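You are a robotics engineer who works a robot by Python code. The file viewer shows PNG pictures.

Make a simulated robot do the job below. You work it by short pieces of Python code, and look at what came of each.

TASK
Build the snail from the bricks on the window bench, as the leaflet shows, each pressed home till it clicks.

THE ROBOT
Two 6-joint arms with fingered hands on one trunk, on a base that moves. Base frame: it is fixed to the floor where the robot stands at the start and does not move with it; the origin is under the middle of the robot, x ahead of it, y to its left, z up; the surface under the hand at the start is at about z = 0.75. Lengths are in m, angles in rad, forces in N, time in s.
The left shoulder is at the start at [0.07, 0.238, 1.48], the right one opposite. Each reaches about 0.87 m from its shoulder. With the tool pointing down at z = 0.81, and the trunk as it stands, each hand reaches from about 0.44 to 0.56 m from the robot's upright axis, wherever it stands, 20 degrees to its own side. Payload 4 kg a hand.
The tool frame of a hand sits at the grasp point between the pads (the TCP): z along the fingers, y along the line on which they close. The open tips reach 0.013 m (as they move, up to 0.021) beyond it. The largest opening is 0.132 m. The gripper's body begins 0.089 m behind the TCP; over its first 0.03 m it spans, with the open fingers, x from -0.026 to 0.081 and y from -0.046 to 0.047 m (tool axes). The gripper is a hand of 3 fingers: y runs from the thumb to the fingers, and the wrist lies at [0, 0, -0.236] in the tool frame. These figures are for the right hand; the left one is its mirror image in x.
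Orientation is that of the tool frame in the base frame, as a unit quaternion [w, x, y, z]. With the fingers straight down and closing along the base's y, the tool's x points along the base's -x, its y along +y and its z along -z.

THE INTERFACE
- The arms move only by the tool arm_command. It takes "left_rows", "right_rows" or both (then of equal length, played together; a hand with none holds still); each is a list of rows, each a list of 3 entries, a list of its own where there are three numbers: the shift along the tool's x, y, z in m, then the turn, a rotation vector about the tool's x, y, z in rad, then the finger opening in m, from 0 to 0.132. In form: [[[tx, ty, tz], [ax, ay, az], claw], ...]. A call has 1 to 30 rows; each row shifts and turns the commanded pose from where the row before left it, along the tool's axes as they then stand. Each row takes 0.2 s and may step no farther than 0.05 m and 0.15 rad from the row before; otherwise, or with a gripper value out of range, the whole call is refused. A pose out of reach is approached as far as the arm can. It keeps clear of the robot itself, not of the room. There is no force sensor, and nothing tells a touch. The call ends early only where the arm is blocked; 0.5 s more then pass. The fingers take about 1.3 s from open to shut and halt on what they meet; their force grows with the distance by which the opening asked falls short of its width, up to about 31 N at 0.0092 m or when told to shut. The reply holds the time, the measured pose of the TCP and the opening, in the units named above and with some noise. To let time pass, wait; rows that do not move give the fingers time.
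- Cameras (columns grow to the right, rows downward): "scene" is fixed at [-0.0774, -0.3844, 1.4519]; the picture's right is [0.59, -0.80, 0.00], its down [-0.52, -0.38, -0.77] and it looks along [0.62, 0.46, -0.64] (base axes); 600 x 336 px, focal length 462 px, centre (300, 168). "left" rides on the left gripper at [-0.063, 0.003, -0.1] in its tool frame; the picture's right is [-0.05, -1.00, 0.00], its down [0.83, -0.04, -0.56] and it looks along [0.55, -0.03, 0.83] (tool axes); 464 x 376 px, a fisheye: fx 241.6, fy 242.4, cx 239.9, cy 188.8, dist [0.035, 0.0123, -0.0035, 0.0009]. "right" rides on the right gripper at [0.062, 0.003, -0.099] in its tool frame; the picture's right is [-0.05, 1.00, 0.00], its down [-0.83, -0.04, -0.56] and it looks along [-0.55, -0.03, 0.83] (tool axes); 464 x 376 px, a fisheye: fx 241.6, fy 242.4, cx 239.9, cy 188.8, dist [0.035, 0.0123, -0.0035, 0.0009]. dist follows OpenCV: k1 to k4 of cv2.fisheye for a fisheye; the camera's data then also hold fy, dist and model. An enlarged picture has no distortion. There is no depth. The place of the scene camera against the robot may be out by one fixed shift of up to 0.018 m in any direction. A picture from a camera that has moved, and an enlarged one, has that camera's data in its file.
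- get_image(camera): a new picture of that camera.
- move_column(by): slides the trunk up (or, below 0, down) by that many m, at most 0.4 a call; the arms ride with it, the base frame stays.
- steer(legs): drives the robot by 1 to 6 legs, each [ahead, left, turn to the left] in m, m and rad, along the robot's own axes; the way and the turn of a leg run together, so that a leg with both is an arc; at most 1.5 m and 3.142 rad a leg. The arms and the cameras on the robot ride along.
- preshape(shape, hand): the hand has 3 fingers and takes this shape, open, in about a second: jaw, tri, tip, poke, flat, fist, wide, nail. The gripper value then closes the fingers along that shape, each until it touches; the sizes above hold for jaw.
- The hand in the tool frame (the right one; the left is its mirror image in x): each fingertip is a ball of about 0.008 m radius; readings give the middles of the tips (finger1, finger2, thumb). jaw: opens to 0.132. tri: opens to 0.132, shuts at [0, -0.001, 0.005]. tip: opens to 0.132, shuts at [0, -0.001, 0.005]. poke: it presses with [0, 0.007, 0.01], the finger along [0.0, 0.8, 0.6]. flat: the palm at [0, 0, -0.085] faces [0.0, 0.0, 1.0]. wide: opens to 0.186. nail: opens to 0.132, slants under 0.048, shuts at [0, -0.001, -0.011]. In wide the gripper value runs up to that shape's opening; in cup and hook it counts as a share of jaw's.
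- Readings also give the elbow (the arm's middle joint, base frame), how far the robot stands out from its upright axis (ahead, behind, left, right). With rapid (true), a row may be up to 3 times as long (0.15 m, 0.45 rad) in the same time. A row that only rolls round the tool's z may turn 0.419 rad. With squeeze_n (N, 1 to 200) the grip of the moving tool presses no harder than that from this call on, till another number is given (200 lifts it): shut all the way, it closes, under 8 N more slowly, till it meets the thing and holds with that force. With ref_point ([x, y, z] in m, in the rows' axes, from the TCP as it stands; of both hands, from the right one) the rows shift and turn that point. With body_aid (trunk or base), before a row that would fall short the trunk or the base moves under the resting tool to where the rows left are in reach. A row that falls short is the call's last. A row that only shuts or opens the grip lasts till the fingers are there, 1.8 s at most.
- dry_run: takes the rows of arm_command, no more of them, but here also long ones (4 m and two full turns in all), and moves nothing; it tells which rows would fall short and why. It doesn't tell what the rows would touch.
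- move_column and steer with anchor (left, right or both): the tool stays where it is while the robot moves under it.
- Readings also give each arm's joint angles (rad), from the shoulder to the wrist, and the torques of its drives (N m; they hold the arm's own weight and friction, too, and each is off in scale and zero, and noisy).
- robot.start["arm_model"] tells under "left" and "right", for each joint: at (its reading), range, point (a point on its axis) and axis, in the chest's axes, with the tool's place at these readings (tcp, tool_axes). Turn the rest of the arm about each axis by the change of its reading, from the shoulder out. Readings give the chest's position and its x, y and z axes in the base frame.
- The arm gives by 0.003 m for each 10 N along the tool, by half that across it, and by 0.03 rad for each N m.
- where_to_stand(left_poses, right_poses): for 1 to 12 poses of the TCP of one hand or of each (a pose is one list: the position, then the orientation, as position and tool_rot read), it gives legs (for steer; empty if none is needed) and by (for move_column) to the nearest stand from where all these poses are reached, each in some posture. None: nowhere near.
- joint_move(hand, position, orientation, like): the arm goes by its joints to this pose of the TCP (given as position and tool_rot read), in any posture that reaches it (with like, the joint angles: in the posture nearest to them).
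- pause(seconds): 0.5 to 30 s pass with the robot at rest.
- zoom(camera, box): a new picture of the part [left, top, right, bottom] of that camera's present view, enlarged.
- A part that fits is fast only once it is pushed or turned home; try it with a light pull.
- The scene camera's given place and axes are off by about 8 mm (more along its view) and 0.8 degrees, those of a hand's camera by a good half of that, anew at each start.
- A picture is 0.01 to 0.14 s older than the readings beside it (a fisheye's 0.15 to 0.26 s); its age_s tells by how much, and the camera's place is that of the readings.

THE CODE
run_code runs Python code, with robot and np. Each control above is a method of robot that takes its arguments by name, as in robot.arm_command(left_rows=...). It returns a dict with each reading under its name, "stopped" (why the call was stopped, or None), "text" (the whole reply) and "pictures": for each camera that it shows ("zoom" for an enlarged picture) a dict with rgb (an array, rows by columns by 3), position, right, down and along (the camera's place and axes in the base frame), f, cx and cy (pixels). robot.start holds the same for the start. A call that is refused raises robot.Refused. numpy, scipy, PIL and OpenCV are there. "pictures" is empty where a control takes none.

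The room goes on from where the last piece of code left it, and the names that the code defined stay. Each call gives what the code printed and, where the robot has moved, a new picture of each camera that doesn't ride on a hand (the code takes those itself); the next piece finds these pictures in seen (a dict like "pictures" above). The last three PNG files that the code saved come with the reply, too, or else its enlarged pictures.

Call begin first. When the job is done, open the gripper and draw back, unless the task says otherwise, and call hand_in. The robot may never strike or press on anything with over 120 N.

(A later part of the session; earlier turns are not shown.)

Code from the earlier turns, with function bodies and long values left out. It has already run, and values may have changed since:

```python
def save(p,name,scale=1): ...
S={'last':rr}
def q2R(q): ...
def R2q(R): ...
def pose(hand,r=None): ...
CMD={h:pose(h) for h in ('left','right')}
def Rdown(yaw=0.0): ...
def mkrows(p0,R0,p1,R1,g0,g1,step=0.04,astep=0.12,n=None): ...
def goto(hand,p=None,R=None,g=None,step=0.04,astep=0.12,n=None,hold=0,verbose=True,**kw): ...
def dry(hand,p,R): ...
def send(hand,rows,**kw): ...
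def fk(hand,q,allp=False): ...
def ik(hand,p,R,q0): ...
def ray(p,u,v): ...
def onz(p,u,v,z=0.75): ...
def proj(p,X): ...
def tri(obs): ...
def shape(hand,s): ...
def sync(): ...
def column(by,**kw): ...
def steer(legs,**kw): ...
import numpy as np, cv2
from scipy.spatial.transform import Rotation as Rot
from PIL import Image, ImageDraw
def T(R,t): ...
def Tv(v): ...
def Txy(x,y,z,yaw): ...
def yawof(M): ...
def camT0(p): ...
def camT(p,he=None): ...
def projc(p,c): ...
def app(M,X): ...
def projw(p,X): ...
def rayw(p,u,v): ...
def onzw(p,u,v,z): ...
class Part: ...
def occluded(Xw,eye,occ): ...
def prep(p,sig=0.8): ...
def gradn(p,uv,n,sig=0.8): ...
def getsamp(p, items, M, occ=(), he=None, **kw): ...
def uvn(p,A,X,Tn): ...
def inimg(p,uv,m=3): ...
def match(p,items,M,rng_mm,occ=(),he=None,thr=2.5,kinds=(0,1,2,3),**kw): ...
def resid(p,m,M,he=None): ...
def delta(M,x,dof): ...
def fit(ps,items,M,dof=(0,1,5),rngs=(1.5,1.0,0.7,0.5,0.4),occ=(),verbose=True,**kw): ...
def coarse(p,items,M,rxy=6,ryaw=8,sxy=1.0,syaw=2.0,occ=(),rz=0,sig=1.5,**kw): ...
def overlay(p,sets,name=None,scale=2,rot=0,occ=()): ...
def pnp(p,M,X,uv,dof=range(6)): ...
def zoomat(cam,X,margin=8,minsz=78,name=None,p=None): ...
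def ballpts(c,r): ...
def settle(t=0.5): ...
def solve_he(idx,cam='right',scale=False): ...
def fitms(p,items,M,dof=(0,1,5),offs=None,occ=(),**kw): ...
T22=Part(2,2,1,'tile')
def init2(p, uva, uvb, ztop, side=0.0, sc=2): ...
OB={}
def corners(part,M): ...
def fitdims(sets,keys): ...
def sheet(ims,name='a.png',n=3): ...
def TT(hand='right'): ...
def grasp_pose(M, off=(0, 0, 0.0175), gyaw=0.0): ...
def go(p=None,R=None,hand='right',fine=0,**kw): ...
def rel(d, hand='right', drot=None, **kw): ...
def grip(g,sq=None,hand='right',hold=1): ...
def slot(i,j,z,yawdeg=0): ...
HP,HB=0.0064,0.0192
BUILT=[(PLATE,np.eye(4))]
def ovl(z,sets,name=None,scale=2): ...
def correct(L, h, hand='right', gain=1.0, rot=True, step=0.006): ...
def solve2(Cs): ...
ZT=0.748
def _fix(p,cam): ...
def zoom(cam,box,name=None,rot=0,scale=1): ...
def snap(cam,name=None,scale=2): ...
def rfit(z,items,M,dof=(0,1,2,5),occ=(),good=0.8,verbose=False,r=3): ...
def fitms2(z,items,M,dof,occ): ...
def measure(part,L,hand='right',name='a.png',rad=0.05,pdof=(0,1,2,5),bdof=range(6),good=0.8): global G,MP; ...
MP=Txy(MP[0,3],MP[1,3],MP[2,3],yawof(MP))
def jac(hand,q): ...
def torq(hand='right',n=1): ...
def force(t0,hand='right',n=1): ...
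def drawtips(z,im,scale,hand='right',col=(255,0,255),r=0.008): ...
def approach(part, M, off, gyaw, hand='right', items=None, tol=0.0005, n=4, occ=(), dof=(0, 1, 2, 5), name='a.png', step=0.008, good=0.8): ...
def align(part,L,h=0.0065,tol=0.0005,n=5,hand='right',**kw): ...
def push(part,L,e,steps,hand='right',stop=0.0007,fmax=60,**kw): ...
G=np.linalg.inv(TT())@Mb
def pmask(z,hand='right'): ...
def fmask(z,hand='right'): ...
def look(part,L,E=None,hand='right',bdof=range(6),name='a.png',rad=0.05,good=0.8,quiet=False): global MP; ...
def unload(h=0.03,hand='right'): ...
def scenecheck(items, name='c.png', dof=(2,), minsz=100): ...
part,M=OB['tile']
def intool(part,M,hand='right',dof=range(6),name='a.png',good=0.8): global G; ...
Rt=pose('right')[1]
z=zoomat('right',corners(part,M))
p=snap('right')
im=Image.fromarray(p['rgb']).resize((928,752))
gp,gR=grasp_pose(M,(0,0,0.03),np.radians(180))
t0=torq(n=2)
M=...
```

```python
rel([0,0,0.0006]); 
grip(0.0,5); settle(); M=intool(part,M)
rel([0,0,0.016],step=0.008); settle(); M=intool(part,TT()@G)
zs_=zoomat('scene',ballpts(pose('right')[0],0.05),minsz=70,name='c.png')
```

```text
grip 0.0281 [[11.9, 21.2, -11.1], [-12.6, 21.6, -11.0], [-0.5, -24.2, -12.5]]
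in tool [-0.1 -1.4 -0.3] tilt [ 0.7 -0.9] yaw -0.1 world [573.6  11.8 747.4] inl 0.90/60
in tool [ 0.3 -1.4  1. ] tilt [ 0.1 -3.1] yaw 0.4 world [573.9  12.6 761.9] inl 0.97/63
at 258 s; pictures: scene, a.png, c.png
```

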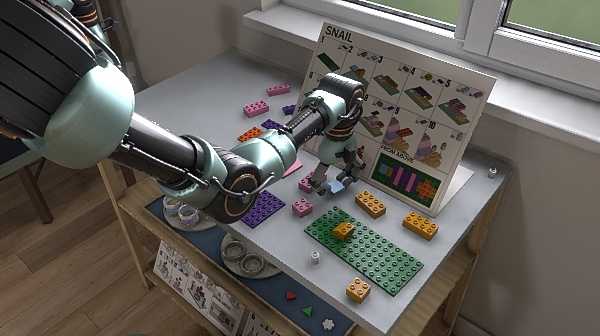

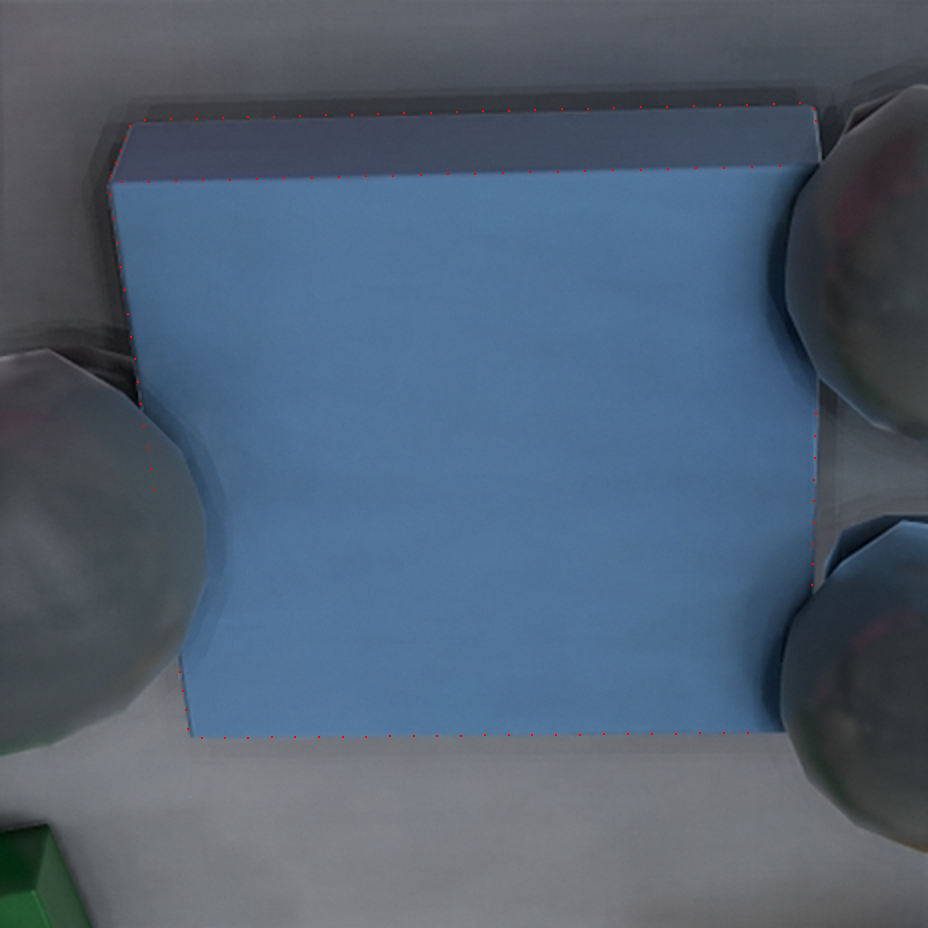

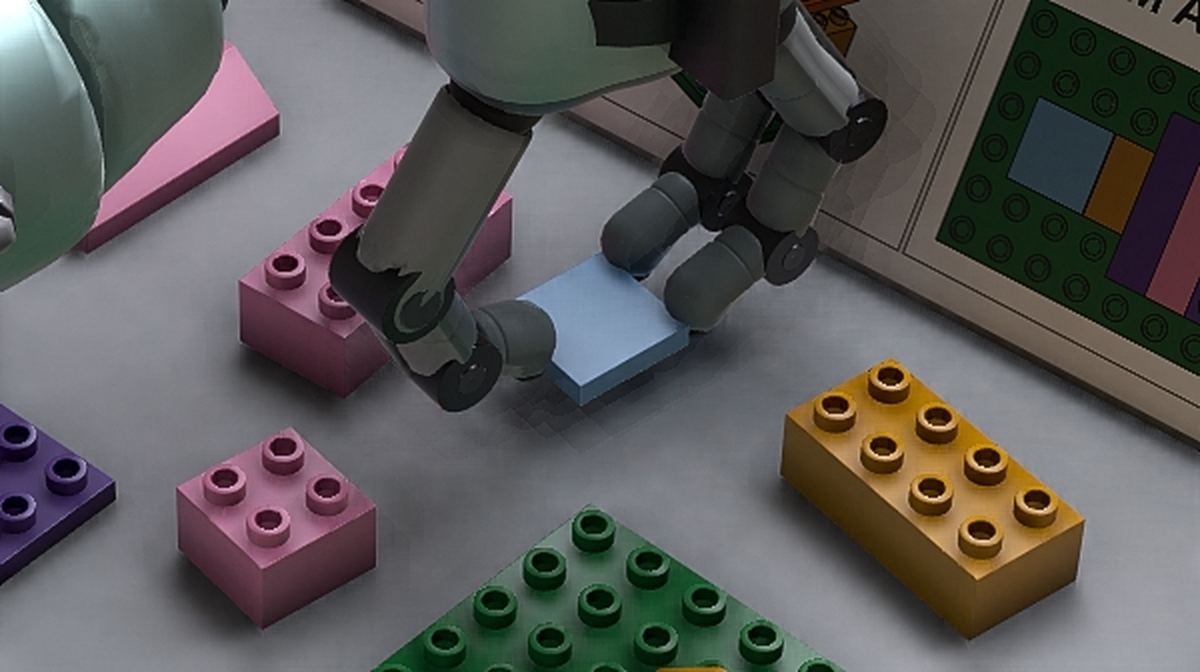

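```python
L=slot(1.5,2.5,HP,180)
rel([0,0,0.022],step=0.011)
W=MP@L@np.linalg.inv(G)
r=go([W[0,3],W[1,3],0.786],W[:3,:3],step=0.025)
r=go(W[:3,3]+[0,0,0.012],W[:3,:3],step=0.01); settle()
e,rv=measure(part,L)
```

```text
right at [ 0.4846 -0.0377  0.7854] err mm [ 0.1 -0.5 -0.6] rot err [-0.003 -0.002 -0.003] grip 0.0249 t 260.7
right at [ 0.484  -0.0392  0.7679] err mm [-0.5 -2.   0.5] rot err [-0.002  0.001 -0.   ] grip 0.0249 t 261.5
err [ 0.62 -0.69 11.76] rot [ 0.74 -0.39  0.03] | inl 0.97/120 0.92/684 | plate [ 471.5 -117.3  748.6] -98.22 | G [ 0.3 -1.6  1.3]
at 262 s; pictures: scene, a.png
```

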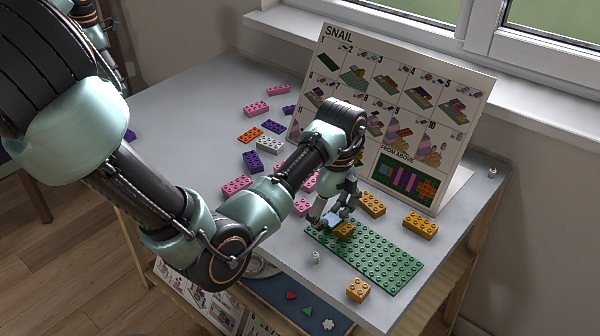

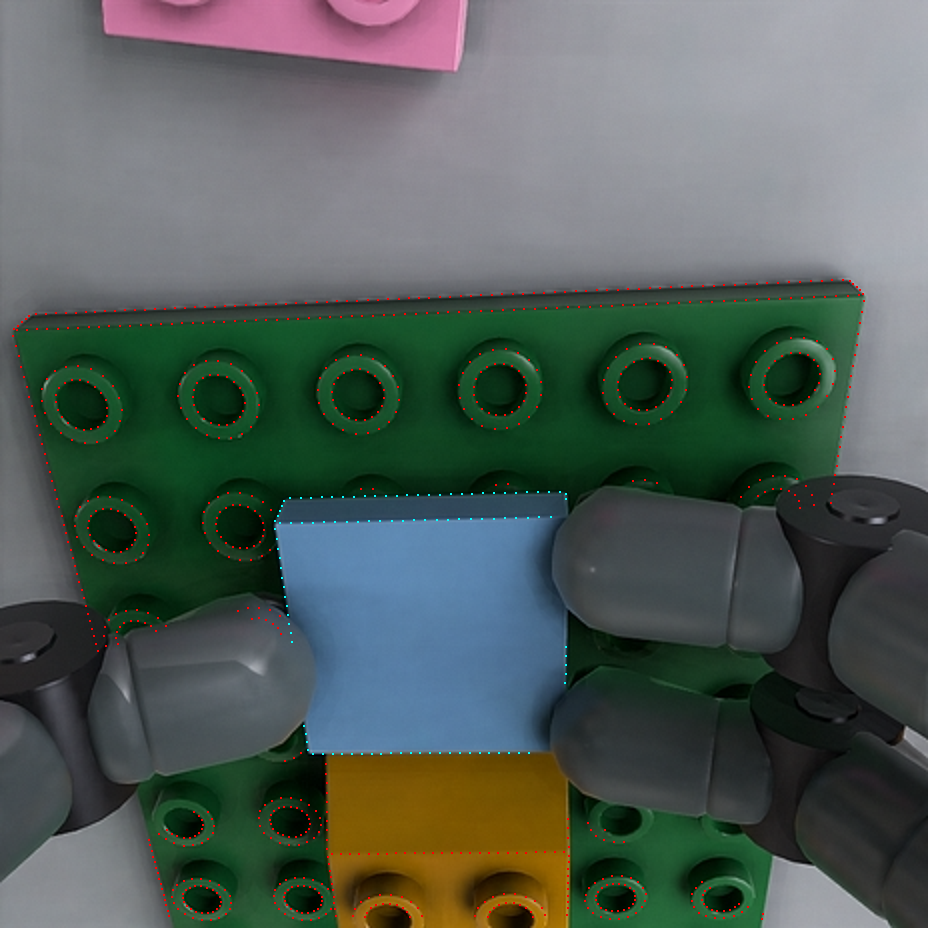

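```python
Lb=L.copy(); Lb[0,3]-=0.0005
e,rv=align(part,Lb,h=0.009,tol=0.0006,n=3)
e,rv=align(part,Lb,h=0.0058,tol=0.0006,n=3)
e,rv=measure(part,L)
t0=torq(n=2); S['F']=np.zeros(3)
e,rv=push(part,L,e,[e[2]*1000-4,1.5,1.5],fmax=5)
```

```text
err [ 0.47 -0.86  8.15] rot [ 0.16 -0.33  0.12] | inl 0.88/120 0.91/752 | plate [ 471.3 -116.3  747.9] -98.04 | G [-0.1 -1.8  1.9]
err [1.05 0.15 4.39] rot [-6.69 -1.97  1.8 ] | inl 0.89/105 0.89/676 | plate [ 470.6 -116.1  747.7] -98.07 | G [-1.3 -1.3  6.7]
err [0.44 0.21 5.91] rot [-6.46 -2.46  1.32] | inl 0.98/86 0.89/591 | plate [ 470.1 -116.3  748.3] -98.28 | G [-1.8 -2.2  9.3]
err [0.33 0.29 6.16] rot [-3.38 -2.13  2.28] | inl 0.99/103 0.90/575 | plate [ 471.5 -116.3  748. ] -98.17 | G [-2.3 -1.4  9.3]
err [0.5  0.46 5.56] rot [-0.9  -1.8   2.95] | inl 0.91/101 0.87/567 | plate [ 472.2 -116.4  747.7] -98.18 | G [-3.1 -0.4  9.3]
err [0.53 0.46 5.38] rot [-0.79 -1.49  2.82] | inl 0.92/100 0.84/548 | plate [ 471.6 -115.8  747.8] -98.17 | G [-2.8 -0.3  9.6]
err [0.01 0.45 5.49] rot [-0.7  -1.44  2.84] | inl 0.93/100 0.87/551 | plate [ 471.6 -115.8  747.8] -98.17 | G [-2.7 -0.3  9.5]
err [-0.17  0.18  5.44] rot [-0.22 -1.42  1.43] | inl 0.95/100 0.86/533 | plate [ 471.6 -116.9  748.6] -98.2 | G [-2.1 -0.2  7.8]
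     F [ 0.5  0.6 -0.7] cmd-meas [1.  1.9 0.3]
err [-0.21 -0.11  4.97] rot [ 0.94 -1.54  0.4 ] | inl 0.98/100 0.86/581 | plate [ 471.6 -115.7  747.5] -98.19 | G [-1.9  0.3  6.8]
     F [ 0.1  0.4 -0.1] cmd-meas [1.4 0.5 1.5]
err [-0.17 -0.15  4.75] rot [ 1.   -0.88  0.21] | inl 0.99/100 0.86/565 | plate [ 472.7 -116.9  747.1] -98.19 | G [-1.5  0.1  6.4]
     F [-0.1  0.1  0.4] cmd-meas [0.2 1.9 1.1]
at 273 s; pictures: scene, a.png
```

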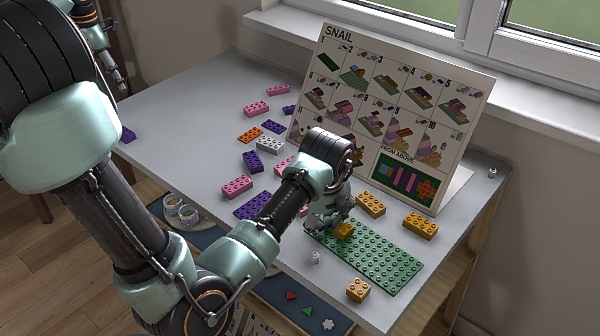

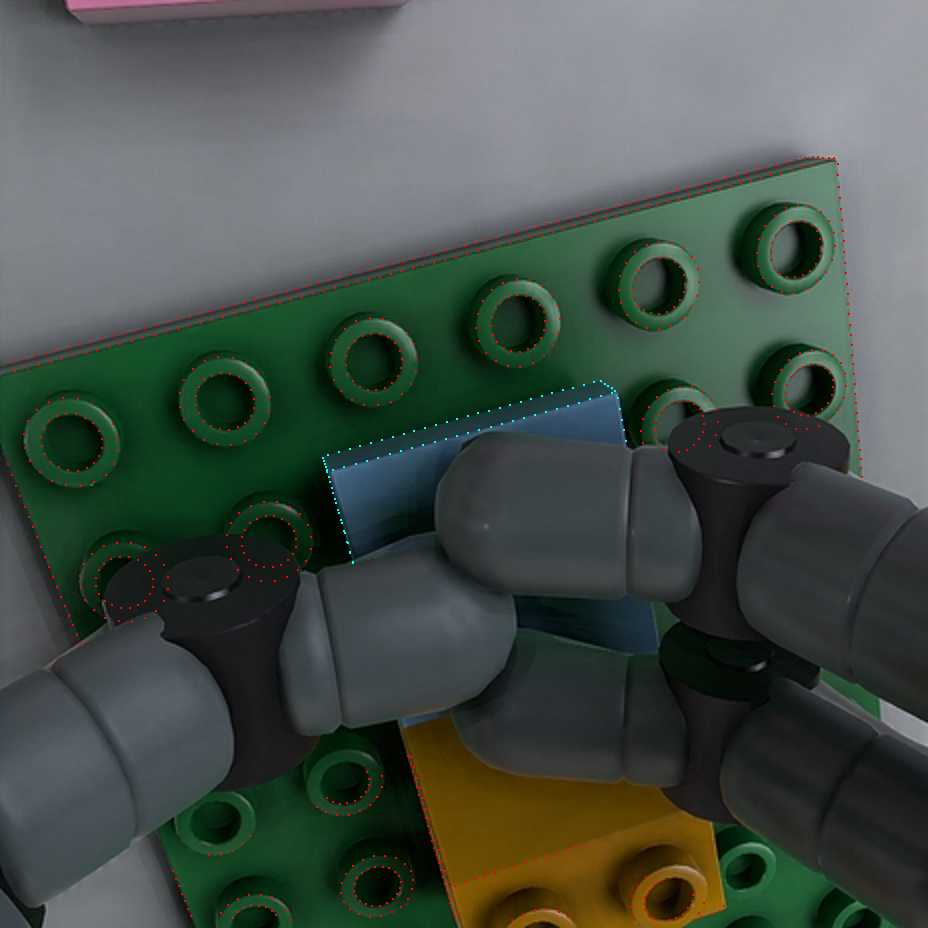

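```python
print(np.degrees(Rot.from_matrix(pose('right')[1]@Rdown(yawof(MP)).T).as_rotvec()))
S['E']=np.linalg.inv(MP)@S['Mb']
rel([0,0,0.03],step=0.01)
W=MP@L
go(W[:3,3]+[0,0,0.06],Rdown(yawof(MP)))
r=shape('right','jaw'); grip(0.06,31); settle()
e,rv=look(part,L)
z=scenecheck([(part,L)],dof=(2,3,4))
def align(part,L,h=0.0065,tol=0.0005,n=5,hand='right',rtol=0.8,**kw):
    S['slip']=False
    for k in range(n):
        G0=G.copy()
        correct(L,h,hand,gain=1.0 if k==0 else 0.8); e,rv=measure(part,L,hand,**kw)
        dG=np.linalg.inv(G0)@G
        if np.linalg.norm(dG[:3,3])>0.0015 or np.degrees(Rot.from_matrix(dG[:3,:3]).magnitude())>3:
            print('SLIP?'); S['slip']=True; break
        if S['bad']: break
        if np.abs(e[:2]).max()<tol and np.abs(np.degrees(rv)).max()<rtol and abs(e[2]-h)<0.002: break
    return e,rv
```

```text
[  7.1928 -14.6289  -7.8561]
right at [ 0.4853 -0.0361  0.8128] err mm [ 1.2  1.6 -0.7] rot err [ 0.     0.003 -0.004] grip 0.0004 t 274.9
grip 0.059 [[11.9, 37.7, 4.6], [-12.3, 38.1, 5.2], [0.5, -38.3, 4.6]]
look [-0.24  0.01  4.22] rot [ 0.13  0.27 -0.02] | inl 1.00/162 0.93/1068 | plate [ 471.3 -115.   748.1] -98.16
scene plate [ 471.8 -116.   748.1] inl 0.59
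   scene: height 3.58 tilt [0.43 1.3  0.  ] inl 0.70/99
at 279 s; pictures: scene, a.png, c.png
```

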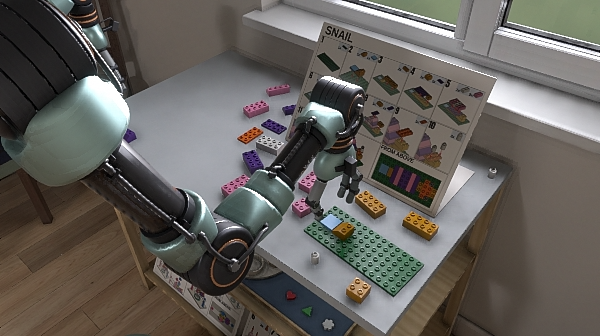

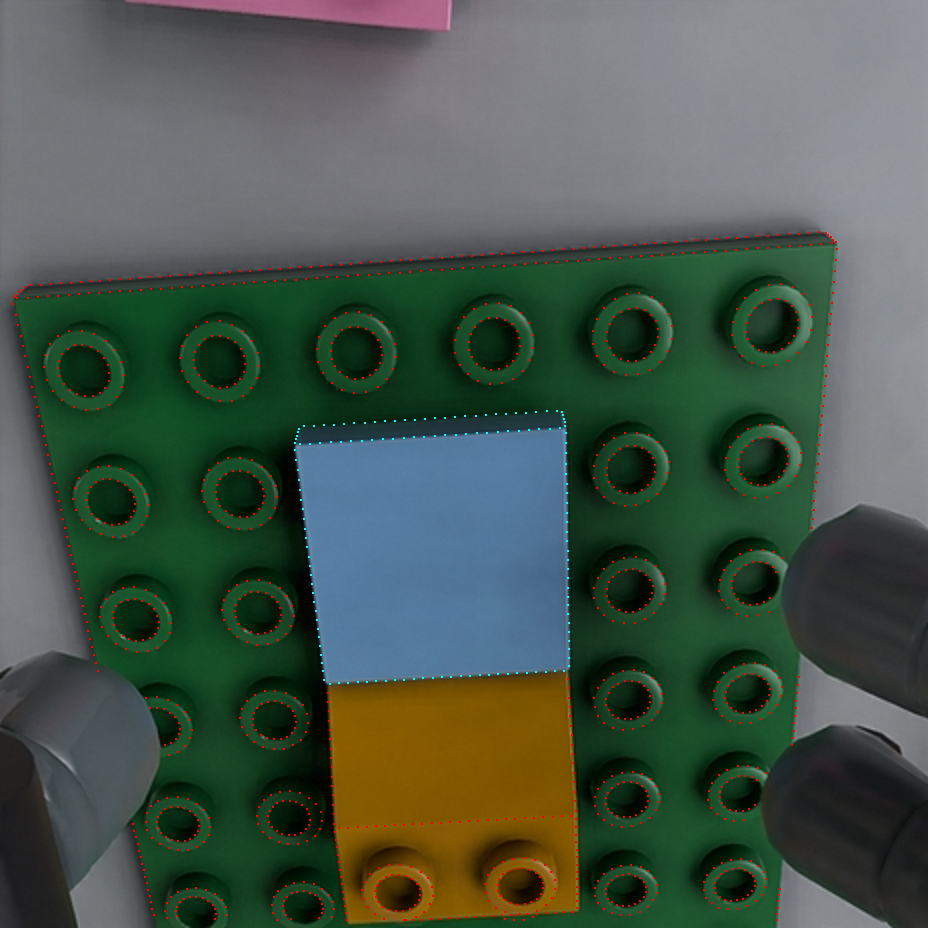

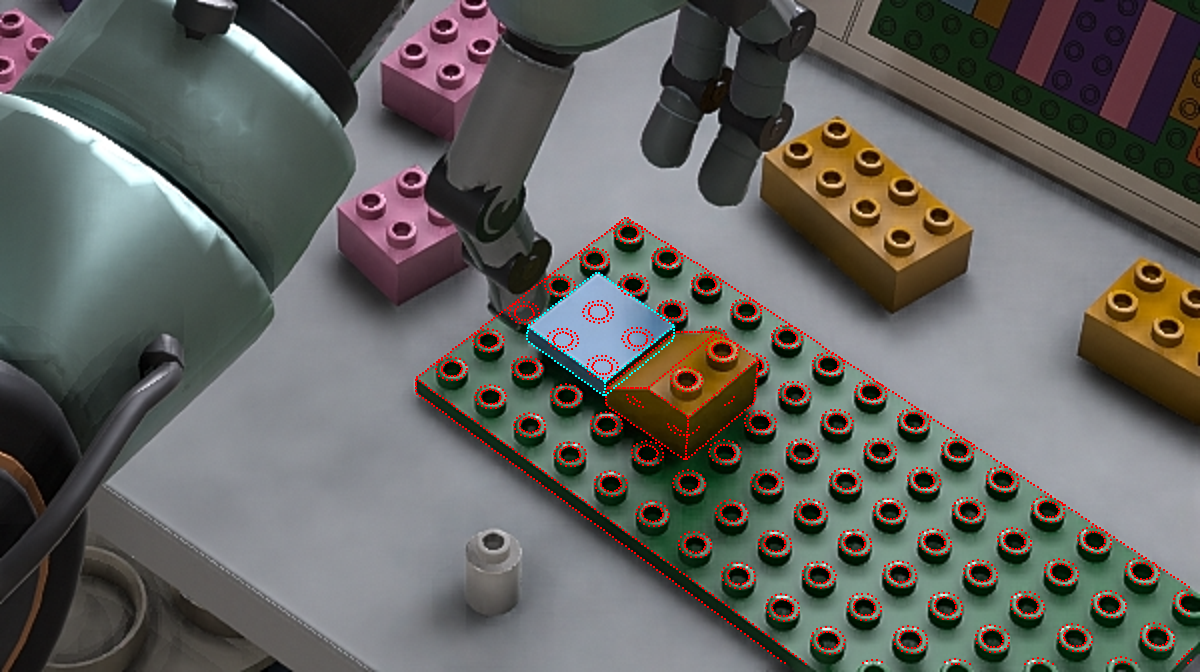

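```python
def platefit(hand='right',center=None,occ=(),rad=0.05,good=0.8):
    global MP
    c=pose(hand)[0] if center is None else np.array(center)
    z=fmask(zoomat(hand,ballpts(c,rad)),hand); MP=rfit(z,BUILT,MP,occ=occ,good=good); S['zp']=z
    return fit.q
def press(part,L,pt,Rt,tip,fmax=50,hand='right',dz=0.003,h0=0.0045,log=True,lift=0.012,E=None,fit_part=True,hover=0.005):
    # pt: pressed point in the part's frame; tip: the pressing point in the tool frame
    global t0
    E=E if E is not None else L@Txy(0,0,h0,0)
    tgt=lambda: app(MP@E,pt)[0]
    p1=tgt()-Rt@tip+[0,0,hover]; p0=pose(hand)[0]
    if np.linalg.norm((p1-p0)[:2])>0.003 or Rot.from_matrix(Rt@pose(hand)[1].T).magnitude()>0.05:
        go([p1[0],p1[1],max(p0[2],p1[2]+0.004)],Rt,hand=hand,verbose=False)
    go(p1,Rt,hand=hand,step=0.012,verbose=False); settle()
    if S['bad']: return
    platefit(hand,(MP@L)[:3,3],occ=[(part,MP@E)]); d=tgt()-app(TT(hand),tip)[0]
    t0=torq(hand,2)
    rel(d+[0,0,0.0005],hand,drot=Rot.from_matrix(Rt@pose(hand)[1].T).as_rotvec(),step=0.004); settle()
    hist=[]
    for k in range(40):
        F=force(t0,hand); q=platefit(hand,(MP@L)[:3,3],occ=[(part,MP@E)])
        u=app(np.linalg.inv(MP@L)@TT(hand),tip)[0]-np.array(pt); re=Rot.from_matrix(Rt@pose(hand)[1].T).as_rotvec()
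        hist.append((F[2],u[2]))
        if log: print('   F',F.round(1),'tip',np.round(u*1000,2),'tilt',np.round(np.degrees(re),1),'inl %.2f'%q['inl'])
        if F[2]>=fmax or S['bad'] or np.linalg.norm(u[:2])>0.006 or u[2]<-0.008: break
        s=min(dz,max(0.001,(fmax-F[2])/1700))
        d=np.array([0,0,-s]); dr=None
        if F[2]>3: d[:2]+=np.clip(F[:2],-6,6)*0.0004; dr=np.clip(re,-0.02,0.02)
        rel(d,hand,drot=dr,step=0.004); settle()
    pm,Rm=pose(hand); n=max(2,int(np.linalg.norm(pm-CMD[hand][0])/0.008)+1)
    goto(hand,pm+[0,0,0.002],Rt,n=n,verbose=False); rel([0,0,lift],hand,step=0.012); settle()
    return hist
grip(0.0,31); settle()
TIP3=np.array([0,0.001,0.0164])
h=press(part,L,[0,0,HP],Rdown(yawof(MP)),TIP3,fmax=50,h0=0.0036,lift=0.03)
grip(0.05); settle()
e,rv=look(part,L,E=L,bdof=(2,3,4))
z=scenecheck([(part,L)],dof=(2,3,4))
```

```text
grip 0.0001 [[11.6, 0.6, 3.3], [-12.9, 1.4, 3.6], [-0.3, 0.6, 0.6]]
   F [ 0.   0.1 -0.9] tip [ 0.16 -0.33  3.65] tilt [-0.2  0.1  0.3] inl 0.73
   F [0.  0.5 0.6] tip [-0.13 -0.62  1.06] tilt [-0.2  0.1 -0.3] inl 0.74
   F [0.1 0.4 4.3] tip [-0.15 -1.08  0.64] tilt [-0.2  0.3 -0.3] inl 0.74
   F [-1.4  0.1  8.6] tip [-0.15 -1.25  0.2 ] tilt [ 0.2 -0.2  0.2] inl 0.71
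   F [-0.3 -0.6 10.8] tip [-0.1  -1.24 -2.61] tilt [-0.1  0.4  0.2] inl 0.74
   F [-0.8  0.8 14.6] tip [-0.1  -1.57 -3.  ] tilt [ 0.   0.  -0.3] inl 0.72
   F [ 2.2  1.  18. ] tip [-0.19 -2.42 -3.7 ] tilt [0.3 0.2 0.2] inl 0.78
   F [-0.2 -0.9 23.7] tip [-0.16 -3.23 -4.26] tilt [-0.  -0.2  0.1] inl 0.78
   F [-0.2 -1.6 27.5] tip [-0.12 -3.74 -4.65] tilt [0.  0.5 0. ] inl 0.75
   F [-1.1 -1.2 33.9] tip [-0.11 -3.59 -5.05] tilt [0.  0.  0.1] inl 0.78
   F [-1.7  1.1 38.1] tip [-0.08 -3.46 -5.66] tilt [-0.2  0.   0. ] inl 0.77
   F [ 1.6 -1.2 38.2] tip [-0.01 -4.38 -7.36] tilt [ 0.   0.5 -0.6] inl 0.76
   F [ 3.4 -1.  42.2] tip [-0.1  -7.24 -9.4 ] tilt [ 0.1 -0.4 -0. ] inl 0.77
grip 0.0496 [[12.0, 32.9, 4.9], [-11.7, 32.8, 5.4], [0.5, -33.6, 3.4]]
look [-0.   -0.    0.05] rot [-0.23 -0.63 -0.  ] | inl 0.96/162 0.79/1061 | plate [ 471.3 -117.2  748.1] -98.18
scene plate [ 471.8 -115.9  748.1] inl 0.59
   scene: height -0.00 tilt [0.24 0.23 0.  ] inl 0.64/86
at 311 s; pictures: scene, a.png, c.png
```

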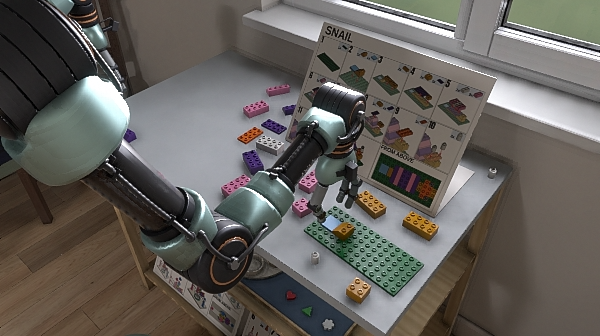

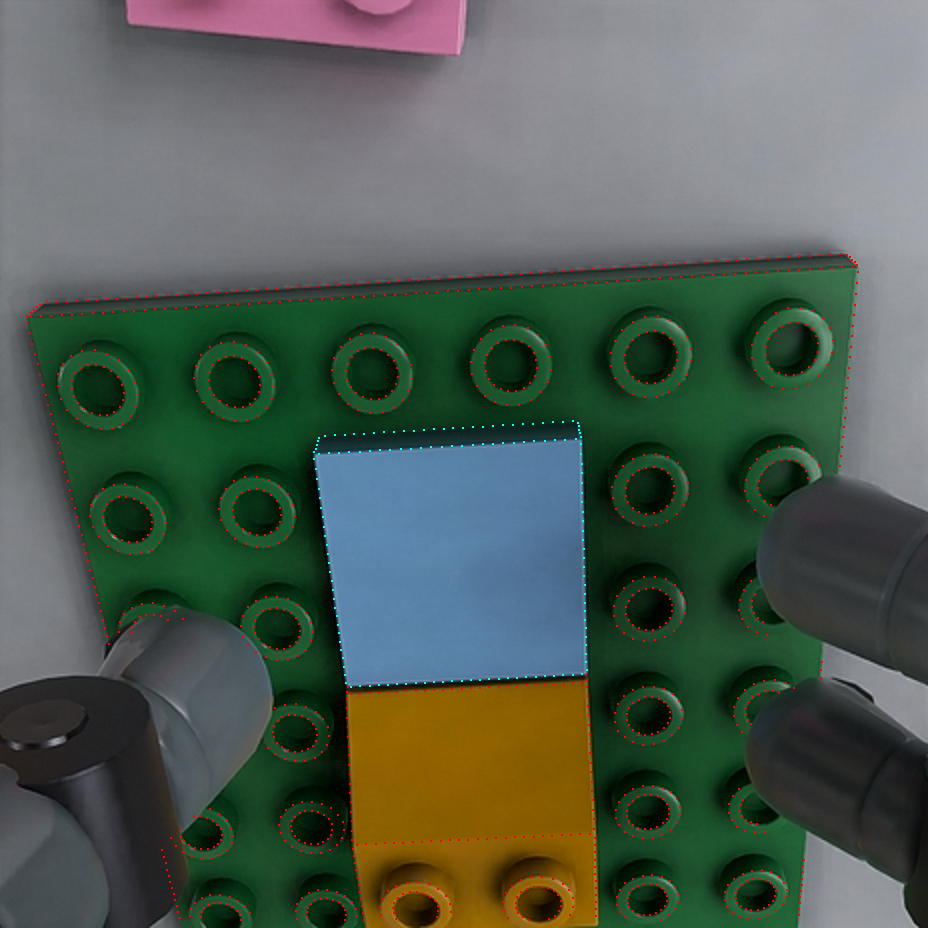

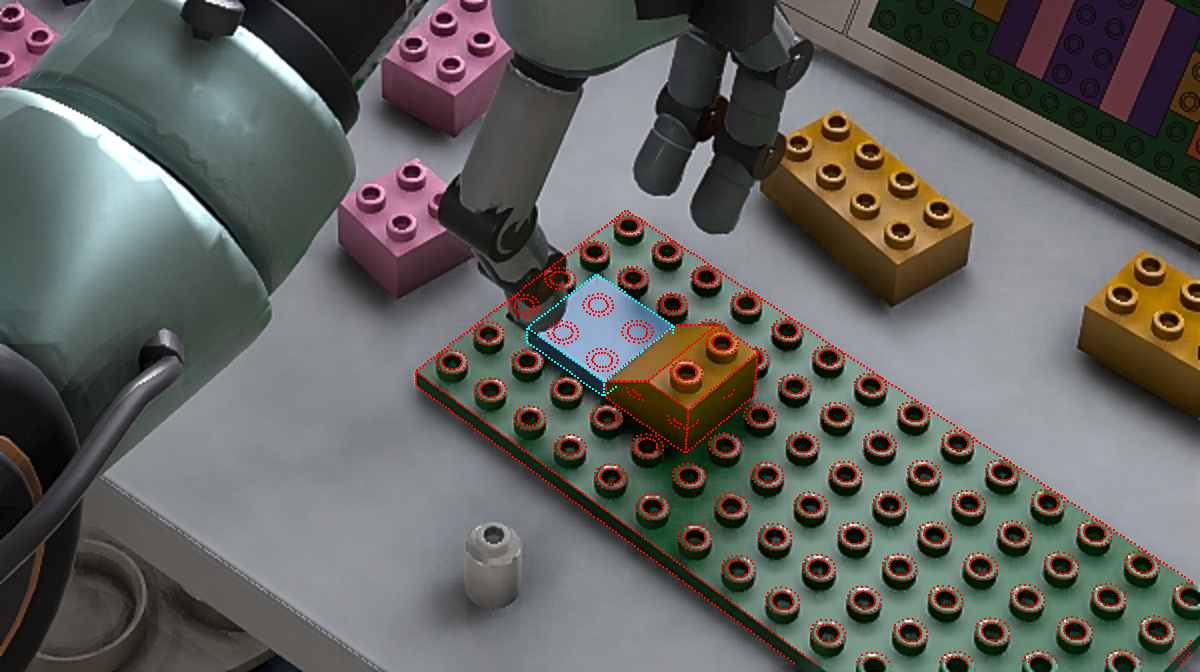

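```python
BUILT.append((T22,L))
def occluded(Xw,eye,occ):
    m=np.zeros(len(Xw),bool)
    for part,M in occ:
        Mi=np.linalg.inv(M); X=app(Mi,Xw); e=app(Mi,eye)[0]; V,F,N=part.poly()
        t0=np.full(len(X),0.0);t1=np.ones(len(X)); D=e-X
        for f,n in zip(F,N):
            num=(V[f[0]]-X)@n+(0.0003 if n[2]>-0.9 else 0.001); den=D@n
            with np.errstate(divide='ignore',invalid='ignore'): t=num/den
            t1=np.where(den>0,np.minimum(t1,t),t1); t0=np.where(den<0,np.maximum(t0,t),t0)
        m|=(t1>t0+1e-5)&(t1*np.linalg.norm(D,axis=1)>0.0015)
    return m
def toolyaw(R): return (np.degrees(np.arctan2(-R[1,0],-R[0,0]))+270)%360-270
def travel(p,R,zsafe,hand='right',g=None,step=0.04):
    p0=pose(hand)[0]; p=np.array(p,float)
    if p0[2]<zsafe-0.003: go([p0[0],p0[1],zsafe],hand=hand,step=0.02,verbose=False)
    if S.get('bad'): raise RuntimeError('lift short')
    go([p[0],p[1],max(zsafe,p[2])],R,hand=hand,g=g,step=step,verbose=False)
    if S['bad']: raise RuntimeError('travel short')
    if p[2]<zsafe-0.001: go(p,R,hand=hand,step=0.015,verbose=False)
    if S['bad']: raise RuntimeError('descent short')
    settle()
def pick(key,off,gyaw,gopen,sq,zsafe=0.82,hand='right',lift=0.01,hover=0.028,tol=0.0006):
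    global G
    part,M=OB[key]; gyaw=np.radians(gyaw); off=np.array(off,float)
    gp,gR=grasp_pose(M,off,gyaw); print('grasp',gp,'tool yaw %.1f'%toolyaw(gR))
    S['bad']=False
    travel(gp+[0,0,hover],gR,zsafe,hand,g=gopen); grip(gopen,hand=hand); settle()
    z=fmask(zoomat(hand,corners(part,M),margin=14),hand); M=rfit(z,part,M,r=5)
    if fit.q['inl']<0.7: ovl(z,[(part,M)],'a.png'); raise RuntimeError('poor fit %s'%fit.q)
    M=approach(part,M,off+[0,0,hover-0.006],gyaw,hand,n=1,tol=0.001)
    M=approach(part,M,off,gyaw,hand,n=3,tol=tol)
    grip(0.0,sq,hand); settle(); M=intool(part,M,hand)
    rel([0,0,lift],hand,step=0.005); settle(); M=intool(part,TT(hand)@G,hand)
    return part
def over(part,L,zsafe,h=0.016,hand='right',**kw):
    W=MP@L@np.linalg.inv(G); print('tool yaw %.1f'%toolyaw(W[:3,:3]),W[:3,3])
    S['bad']=False; travel(W[:3,3]+[0,0,h],W[:3,:3],zsafe,hand)
    return measure(part,L,hand,**kw)
go([0.49,-0.03,0.83]); grip(0.042)
steer([[0,-0.11,0]])
part=pick('orB',(0,0,0.022),180,0.042,20)
```

```text
right at [ 0.4897 -0.028   0.83  ] err mm [-0.3  2.   0. ] rot err [ 0.001 -0.004 -0.   ] grip 0.0499 t 311.3
grip 0.0421 [[12.2, 29.1, 4.9], [-12.3, 28.9, 4.7], [0.4, -29.9, 4.0]]
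base [-0.0018, 0.1476, 0.008] stopped None R [0.4895, -0.1368, 0.8306] L [0.4781, 0.5675, 0.861] out [0.565, 0.235, 0.502, 0.342]
grasp [ 0.5783 -0.0726  0.7686] tool yaw -108.2
grip 0.0415 [[12.2, 29.1, 4.9], [-12.3, 28.9, 4.7], [0.4, -29.9, 4.0]]
  to go [-0.6  1.  -3.5] [-0.6  0.1  0.2] inl 0.98/381
  to go [ 0.8 -0.1 -0.5] [ 0.2 -0.  -0.4] inl 0.99/381
  to go [  0.9  -0.1 -22.4] [ 0.2 -0.  -0.3] inl 0.99/381
  to go [-1.2 -0.7 -0.9] [ 0.2 -0.   0.1] inl 0.98/381
  to go [-0.4 -0.1  0.5] [0.1 0.3 0.1] inl 0.99/381
grip 0.027 [[12.3, 22.1, 5.0], [-12.0, 23.1, 5.1], [0.3, -20.1, 3.8]]
in tool [-0.3  0.8 20.9] tilt [0.2 1.6] yaw -0.6 world [577.5 -73.8 749.8] inl 0.99/349
in tool [-0.4  0.8 21. ] tilt [0.3 1.7] yaw -0.6 world [578.8 -73.8 760.2] inl 0.98/350
at 325 s; pictures: scene, a.png
```

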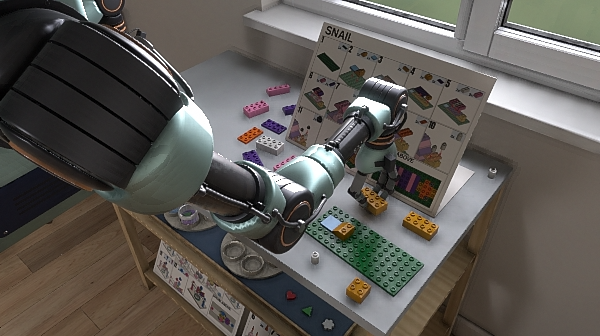

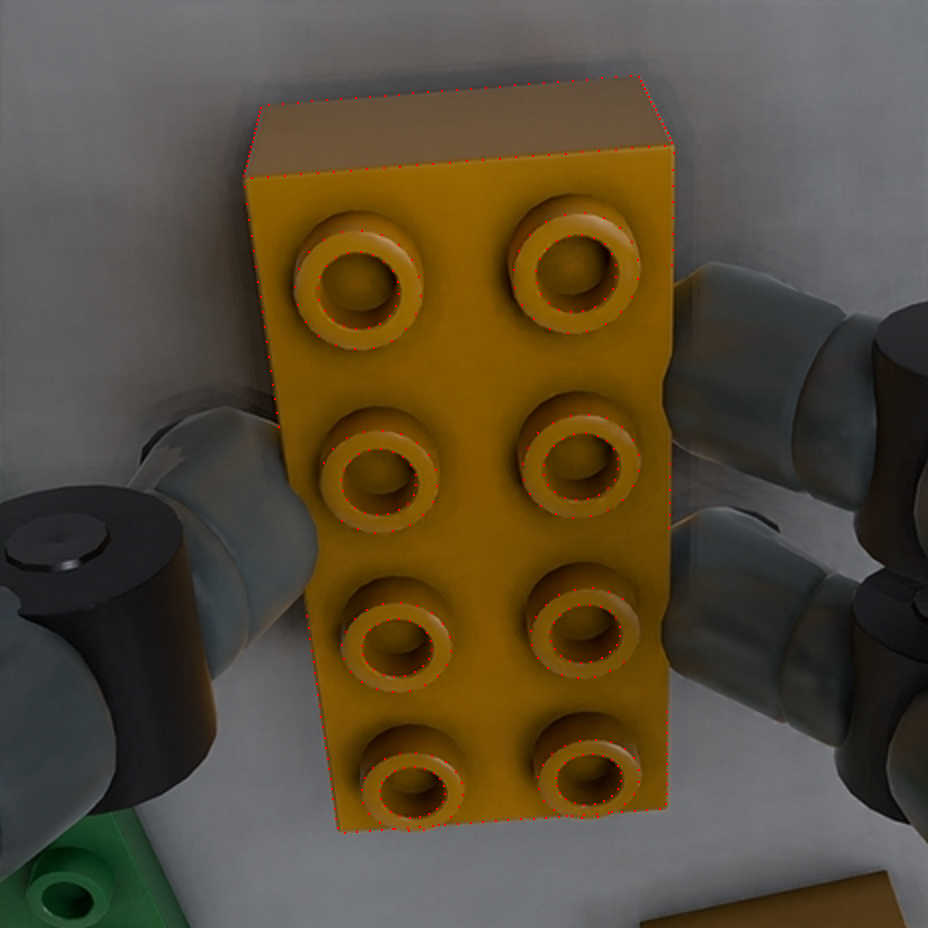

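```python
def shifted(L,dx=0,dy=0):
    Lb=L.copy(); Lb[0,3]+=dx/1000; Lb[1,3]+=dy/1000; return Lb
def push(part,L,e,hand='right',fmax=40,stop=0.0006,extra=4,dz=0.0025,**kw):
    global t0
    t0=torq(hand,2); F=np.zeros(3); G0=G.copy(); rv=np.zeros(3); fh=None
    Rt=CMD[hand][1]; Rm0=pose(hand)[1]
    for k in range(24):
        d=np.zeros(3); dr=None
        if k==0: d[:2]=-0.6*(MP[:3,:3]@np.r_[e[:2],0])[:2]; d[2]=-max(0.001,e[2]-0.0036)
        else:
            d[2]=-(0.0015 if F[2]<3 else dz)
            if F[2]<3: d[:2]=-0.6*(MP[:3,:3]@np.r_[e[:2],0])[:2]
            else:
                d[:2]=np.clip(F[:2],-5,5)*0.0004; dr=np.clip(Rot.from_matrix(Rm0@pose(hand)[1].T).as_rotvec(),-0.02,0.02)
        rel(d,hand,drot=dr,step=0.004); settle(); e,rv=measure(part,L,hand,**kw); F=force(t0,hand); print('     F',F.round(1))
        dG=np.linalg.inv(G0)@G
        if np.linalg.norm(dG[:3,3])>0.004 or np.degrees(Rot.from_matrix(dG[:3,:3]).magnitude())>6: print('SLIP'); break
        if F[2]>6 and np.abs(e[:2]).max()>0.0012: print('NOT CAUGHT'); break
        if e[2]<stop and fh is None: fh=F[2]
        if S['bad'] or F[2]>fmax or (fh is not None and F[2]>=fh+extra): break
    pm,Rm=pose(hand); n=max(2,int(np.linalg.norm(pm-CMD[hand][0])/0.008)+1)
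    goto(hand,pm+[0,0,-0.0005],Rm,n=n,verbose=False); settle(); print('     unloaded F',force(t0,hand).round(1))
    return e,rv
L=slot(6.5,2.5,HP,180)
e,rv=over(part,shifted(L,1.5),0.81,h=0.027)
e,rv=align(part,shifted(L,1.5),h=0.022,tol=0.0008,n=2)
e,rv=align(part,shifted(L,1.2),h=0.009,tol=0.0008,n=2)
e,rv=align(part,shifted(L,0.2),h=0.0062,tol=0.0005,n=4)
```

```text
tool yaw -98.8 [ 0.4698 -0.1183  0.7755]
err [ 0.96 -1.83 28.05] rot [-0.11  0.21 -0.3 ] | inl 0.99/699 0.92/1054 | plate [ 471.8 -116.6  747.4] -98.16 | G [-0.3  0.9 20.9]
err [-0.07  0.72 22.55] rot [ 0.52 -0.75 -0.47] | inl 0.98/700 0.93/1050 | plate [ 472.5 -116.9  748.5] -98.25 | G [-0.4  0.8 20.8]
err [ 1.34 -0.19  8.82] rot [ 0.06 -0.45 -0.01] | inl 0.96/698 0.93/835 | plate [ 472.  -115.1  747.5] -98.14 | G [-0.4  0.7 20.8]
err [-0.68  0.47  9.12] rot [-0.01  0.59  0.26] | inl 0.93/698 0.92/881 | plate [ 472.2 -116.5  748.4] -98.15 | G [-0.3  0.7 20.7]
err [-0.28  0.17  6.5 ] rot [-0.06  0.04  0.24] | inl 0.92/698 0.91/884 | plate [ 472.8 -116.5  748.1] -98.23 | G [-0.3  0.8 20.7]
at 333 s; pictures: scene, a.png
```

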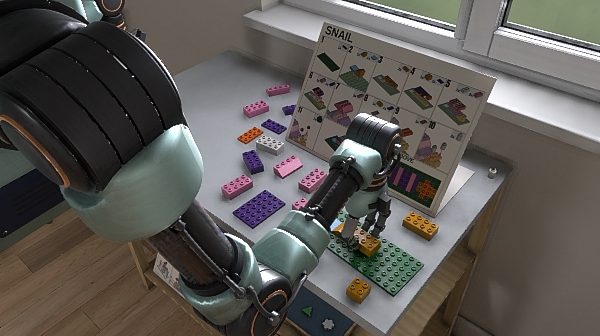

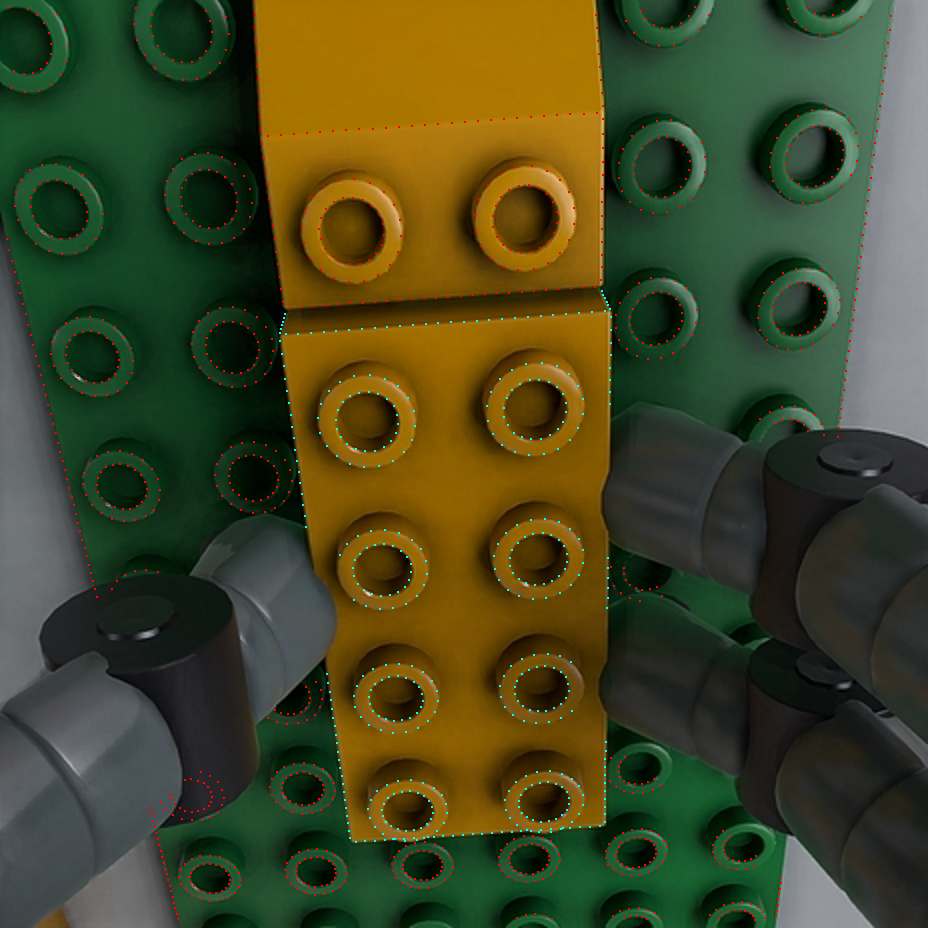

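```python
e,rv=measure(part,L)
e,rv=push(part,L,e)
```

```text
err [-0.08  0.18  6.54] rot [-0.03  0.04  0.23] | inl 0.92/698 0.91/867 | plate [ 472.8 -116.5  748.1] -98.23 | G [-0.3  0.8 20.7]
err [-0.29 -0.04  3.91] rot [ 0.09 -0.    0.02] | inl 0.92/700 0.93/882 | plate [ 472.2 -116.   748.4] -98.18 | G [-0.3  0.8 20.5]
     F [ 0.3 -1.3  2.7]
err [-0.33 -0.04  3.8 ] rot [0.05 0.05 0.  ] | inl 0.91/702 0.92/885 | plate [ 472.1 -116.   748.4] -98.19 | G [-0.3  0.7 20.3]
     F [-0.4 -0.7  4.5]
err [-0.28 -0.03  3.48] rot [ 0.06 -0.08  0.01] | inl 0.92/704 0.90/874 | plate [ 470.6 -115.8  748.3] -98.09 | G [-0.3  0.6 19.9]
     F [-1.3 -0.9  9.5]
err [-0.26 -0.04  3.35] rot [ 0.29  0.05 -0.01] | inl 0.91/702 0.93/883 | plate [ 470.6 -115.7  748.3] -98.11 | G [-0.3  0.7 19.6]
     F [ 0.3  0.5 12.3]
err [-0.28 -0.03  3.29] rot [ 0.48 -0.01 -0.01] | inl 0.92/688 0.92/888 | plate [ 472.  -116.   747.4] -98.19 | G [-0.3  0.4 19.2]
     F [-1.2 -0.3 16.8]
err [-0.29 -0.04  3.05] rot [ 0.28 -0.09  0.03] | inl 0.92/695 0.93/884 | plate [ 472.1 -116.   747.4] -98.1 | G [-0.3  0.6 18.9]
     F [-1.6  0.8 19.5]
err [-0.26 -0.05  1.39] rot [-0.13 -0.47  0.03] | inl 0.91/698 0.90/892 | plate [ 471.7 -116.8  747. ] -98.14 | G [-0.3  0.9 18.9]
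     F [-0.6 -0.7 20.8]
err [-0.29 -0.06  1.44] rot [-0.25 -0.34  0.02] | inl 0.91/702 0.92/885 | plate [ 471.8 -116.9  746.8] -98.17 | G [-0.5  0.9 18.7]
     F [-2.5 -0.1 25.9]
err [-0.27 -0.1   1.44] rot [-0.55 -0.33  0.  ] | inl 0.92/697 0.94/891 | plate [ 471.2 -117.   748.1] -98.0 | G [-0.4  1.6 18.3]
     F [-1.1  1.  31.5]
err [-0.19 -0.13  1.25] rot [-0.62 -0.52  0.02] | inl 0.92/699 0.91/898 | plate [ 471.2 -117.   748.3] -98.04 | G [-0.4  1.7 18.2]
     F [-0.2 -2.3 35.4]
err [-0.2  -0.17  1.21] rot [-0.88 -0.43 -0.01] | inl 0.91/687 0.92/899 | plate [ 471.3 -117.1  748.2] -98.09 | G [-0.4  1.6 18.2]
     F [-2.   1.7 42.3]
     unloaded F [0.3 0.6 3.3]
at 346 s; pictures: scene, a.png
```

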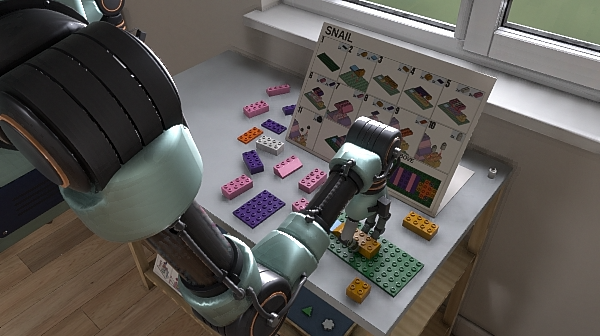

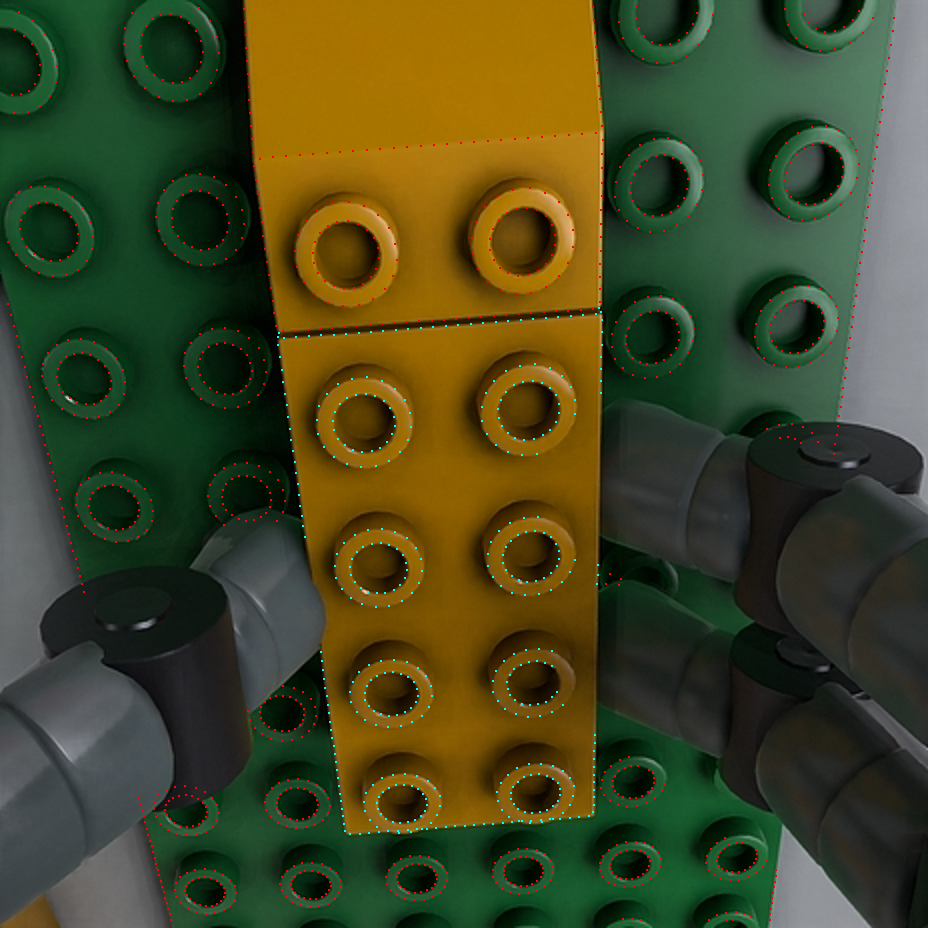

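```python
KN=np.array([0,0.0065,-0.007])
def release(gopen,up=0.035,hand='right'):
    Mb=S['Mb']; S['E']=np.linalg.inv(MP)@Mb
    grip(gopen,hand=hand); settle(); rel([0,0,up],hand,step=0.008); settle()
def topoke(hand='right'):
    r=shape(hand,'poke'); r=settle(); print('poke',np.round(np.array(r[hand+'_fingertips'])*1000,1).tolist())
def tojaw(g=0.05,hand='right'):
    r=shape(hand,'jaw'); grip(g,31,hand=hand); settle()
def check(part,L,yaw=None,up=0.045,hand='right',back=0.0):
    W=MP@L; Rt=Rdown(yawof(MP)+np.radians(yaw or 0))
    go(W[:3,3]+[0,0,part.H()+up]+Rt[:,0]*back,Rt,hand=hand,verbose=False); settle()
    e,rv=look(part,L,E=L,bdof=(2,3,4),hand=hand); return e,rv
release(0.042)
topoke()
h=press(part,L,[0,0,HB+0.004],Rdown(yawof(MP)),KN,fmax=38,h0=0.001,lift=0.05)
tojaw(0.042)
e,rv=check(part,L)
z=scenecheck([(part,L)],dof=(2,3,4))
```

```text
grip 0.0437 [[11.1, 30.0, 5.1], [-12.6, 29.9, 5.1], [0.2, -29.6, 3.4]]
poke [[12.6, 16.5, -19.8], [-11.4, 17.1, -20.2], [0.2, 27.9, -17.1]]
   F [-0.1 -0.1 -0.5] tip [-0.31  0.86  1.61] tilt [0.2 0.1 0.1] inl 0.91
   F [-0.1 -0.3  3.7] tip [-0.26  0.4   0.21] tilt [0.3 0.2 0.1] inl 0.89
   F [-0.8 -1.7  7.9] tip [-0.07 -0.05 -0.37] tilt [-0.1  0.3  0.2] inl 0.89
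   F [-0.4 -0.8 13.2] tip [-0.15  0.07 -0.73] tilt [-0.1  0.3 -0.1] inl 0.88
   F [ 0.1 -1.1 17.4] tip [-0.37  0.08 -1.31] tilt [ 0.4  0.2 -0.1] inl 0.89
   F [-2.2  0.1 22.8] tip [-0.39  0.12 -1.51] tilt [-0.5  0.2 -0.2] inl 0.90
   F [-0.8 -0.6 27.3] tip [-0.34  0.25 -1.65] tilt [0.3 0.3 0.3] inl 0.89
   F [-0.8  1.3 32.5] tip [-0.46 -0.19 -1.65] tilt [-0.1  0.5 -0.4] inl 0.90
   F [ 0.1 -0.3 39.9] tip [-0.39 -0.39 -1.67] tilt [0.3 0.2 0.3] inl 0.90
grip 0.0423 [[11.7, 28.9, 5.3], [-12.3, 29.2, 5.4], [-0.1, -30.4, 3.7]]
look [-0.   -0.    0.73] rot [-2.43  0.02 -0.  ] | inl 0.98/702 0.94/1024 | plate [ 470.3 -116.3  747. ] -98.27
scene plate [ 469.9 -116.5  749. ] inl 0.52
   scene: height 0.31 tilt [-2.8  -0.06 -0.  ] inl 0.58/421
at 373 s; pictures: scene, a.png, c.png
```

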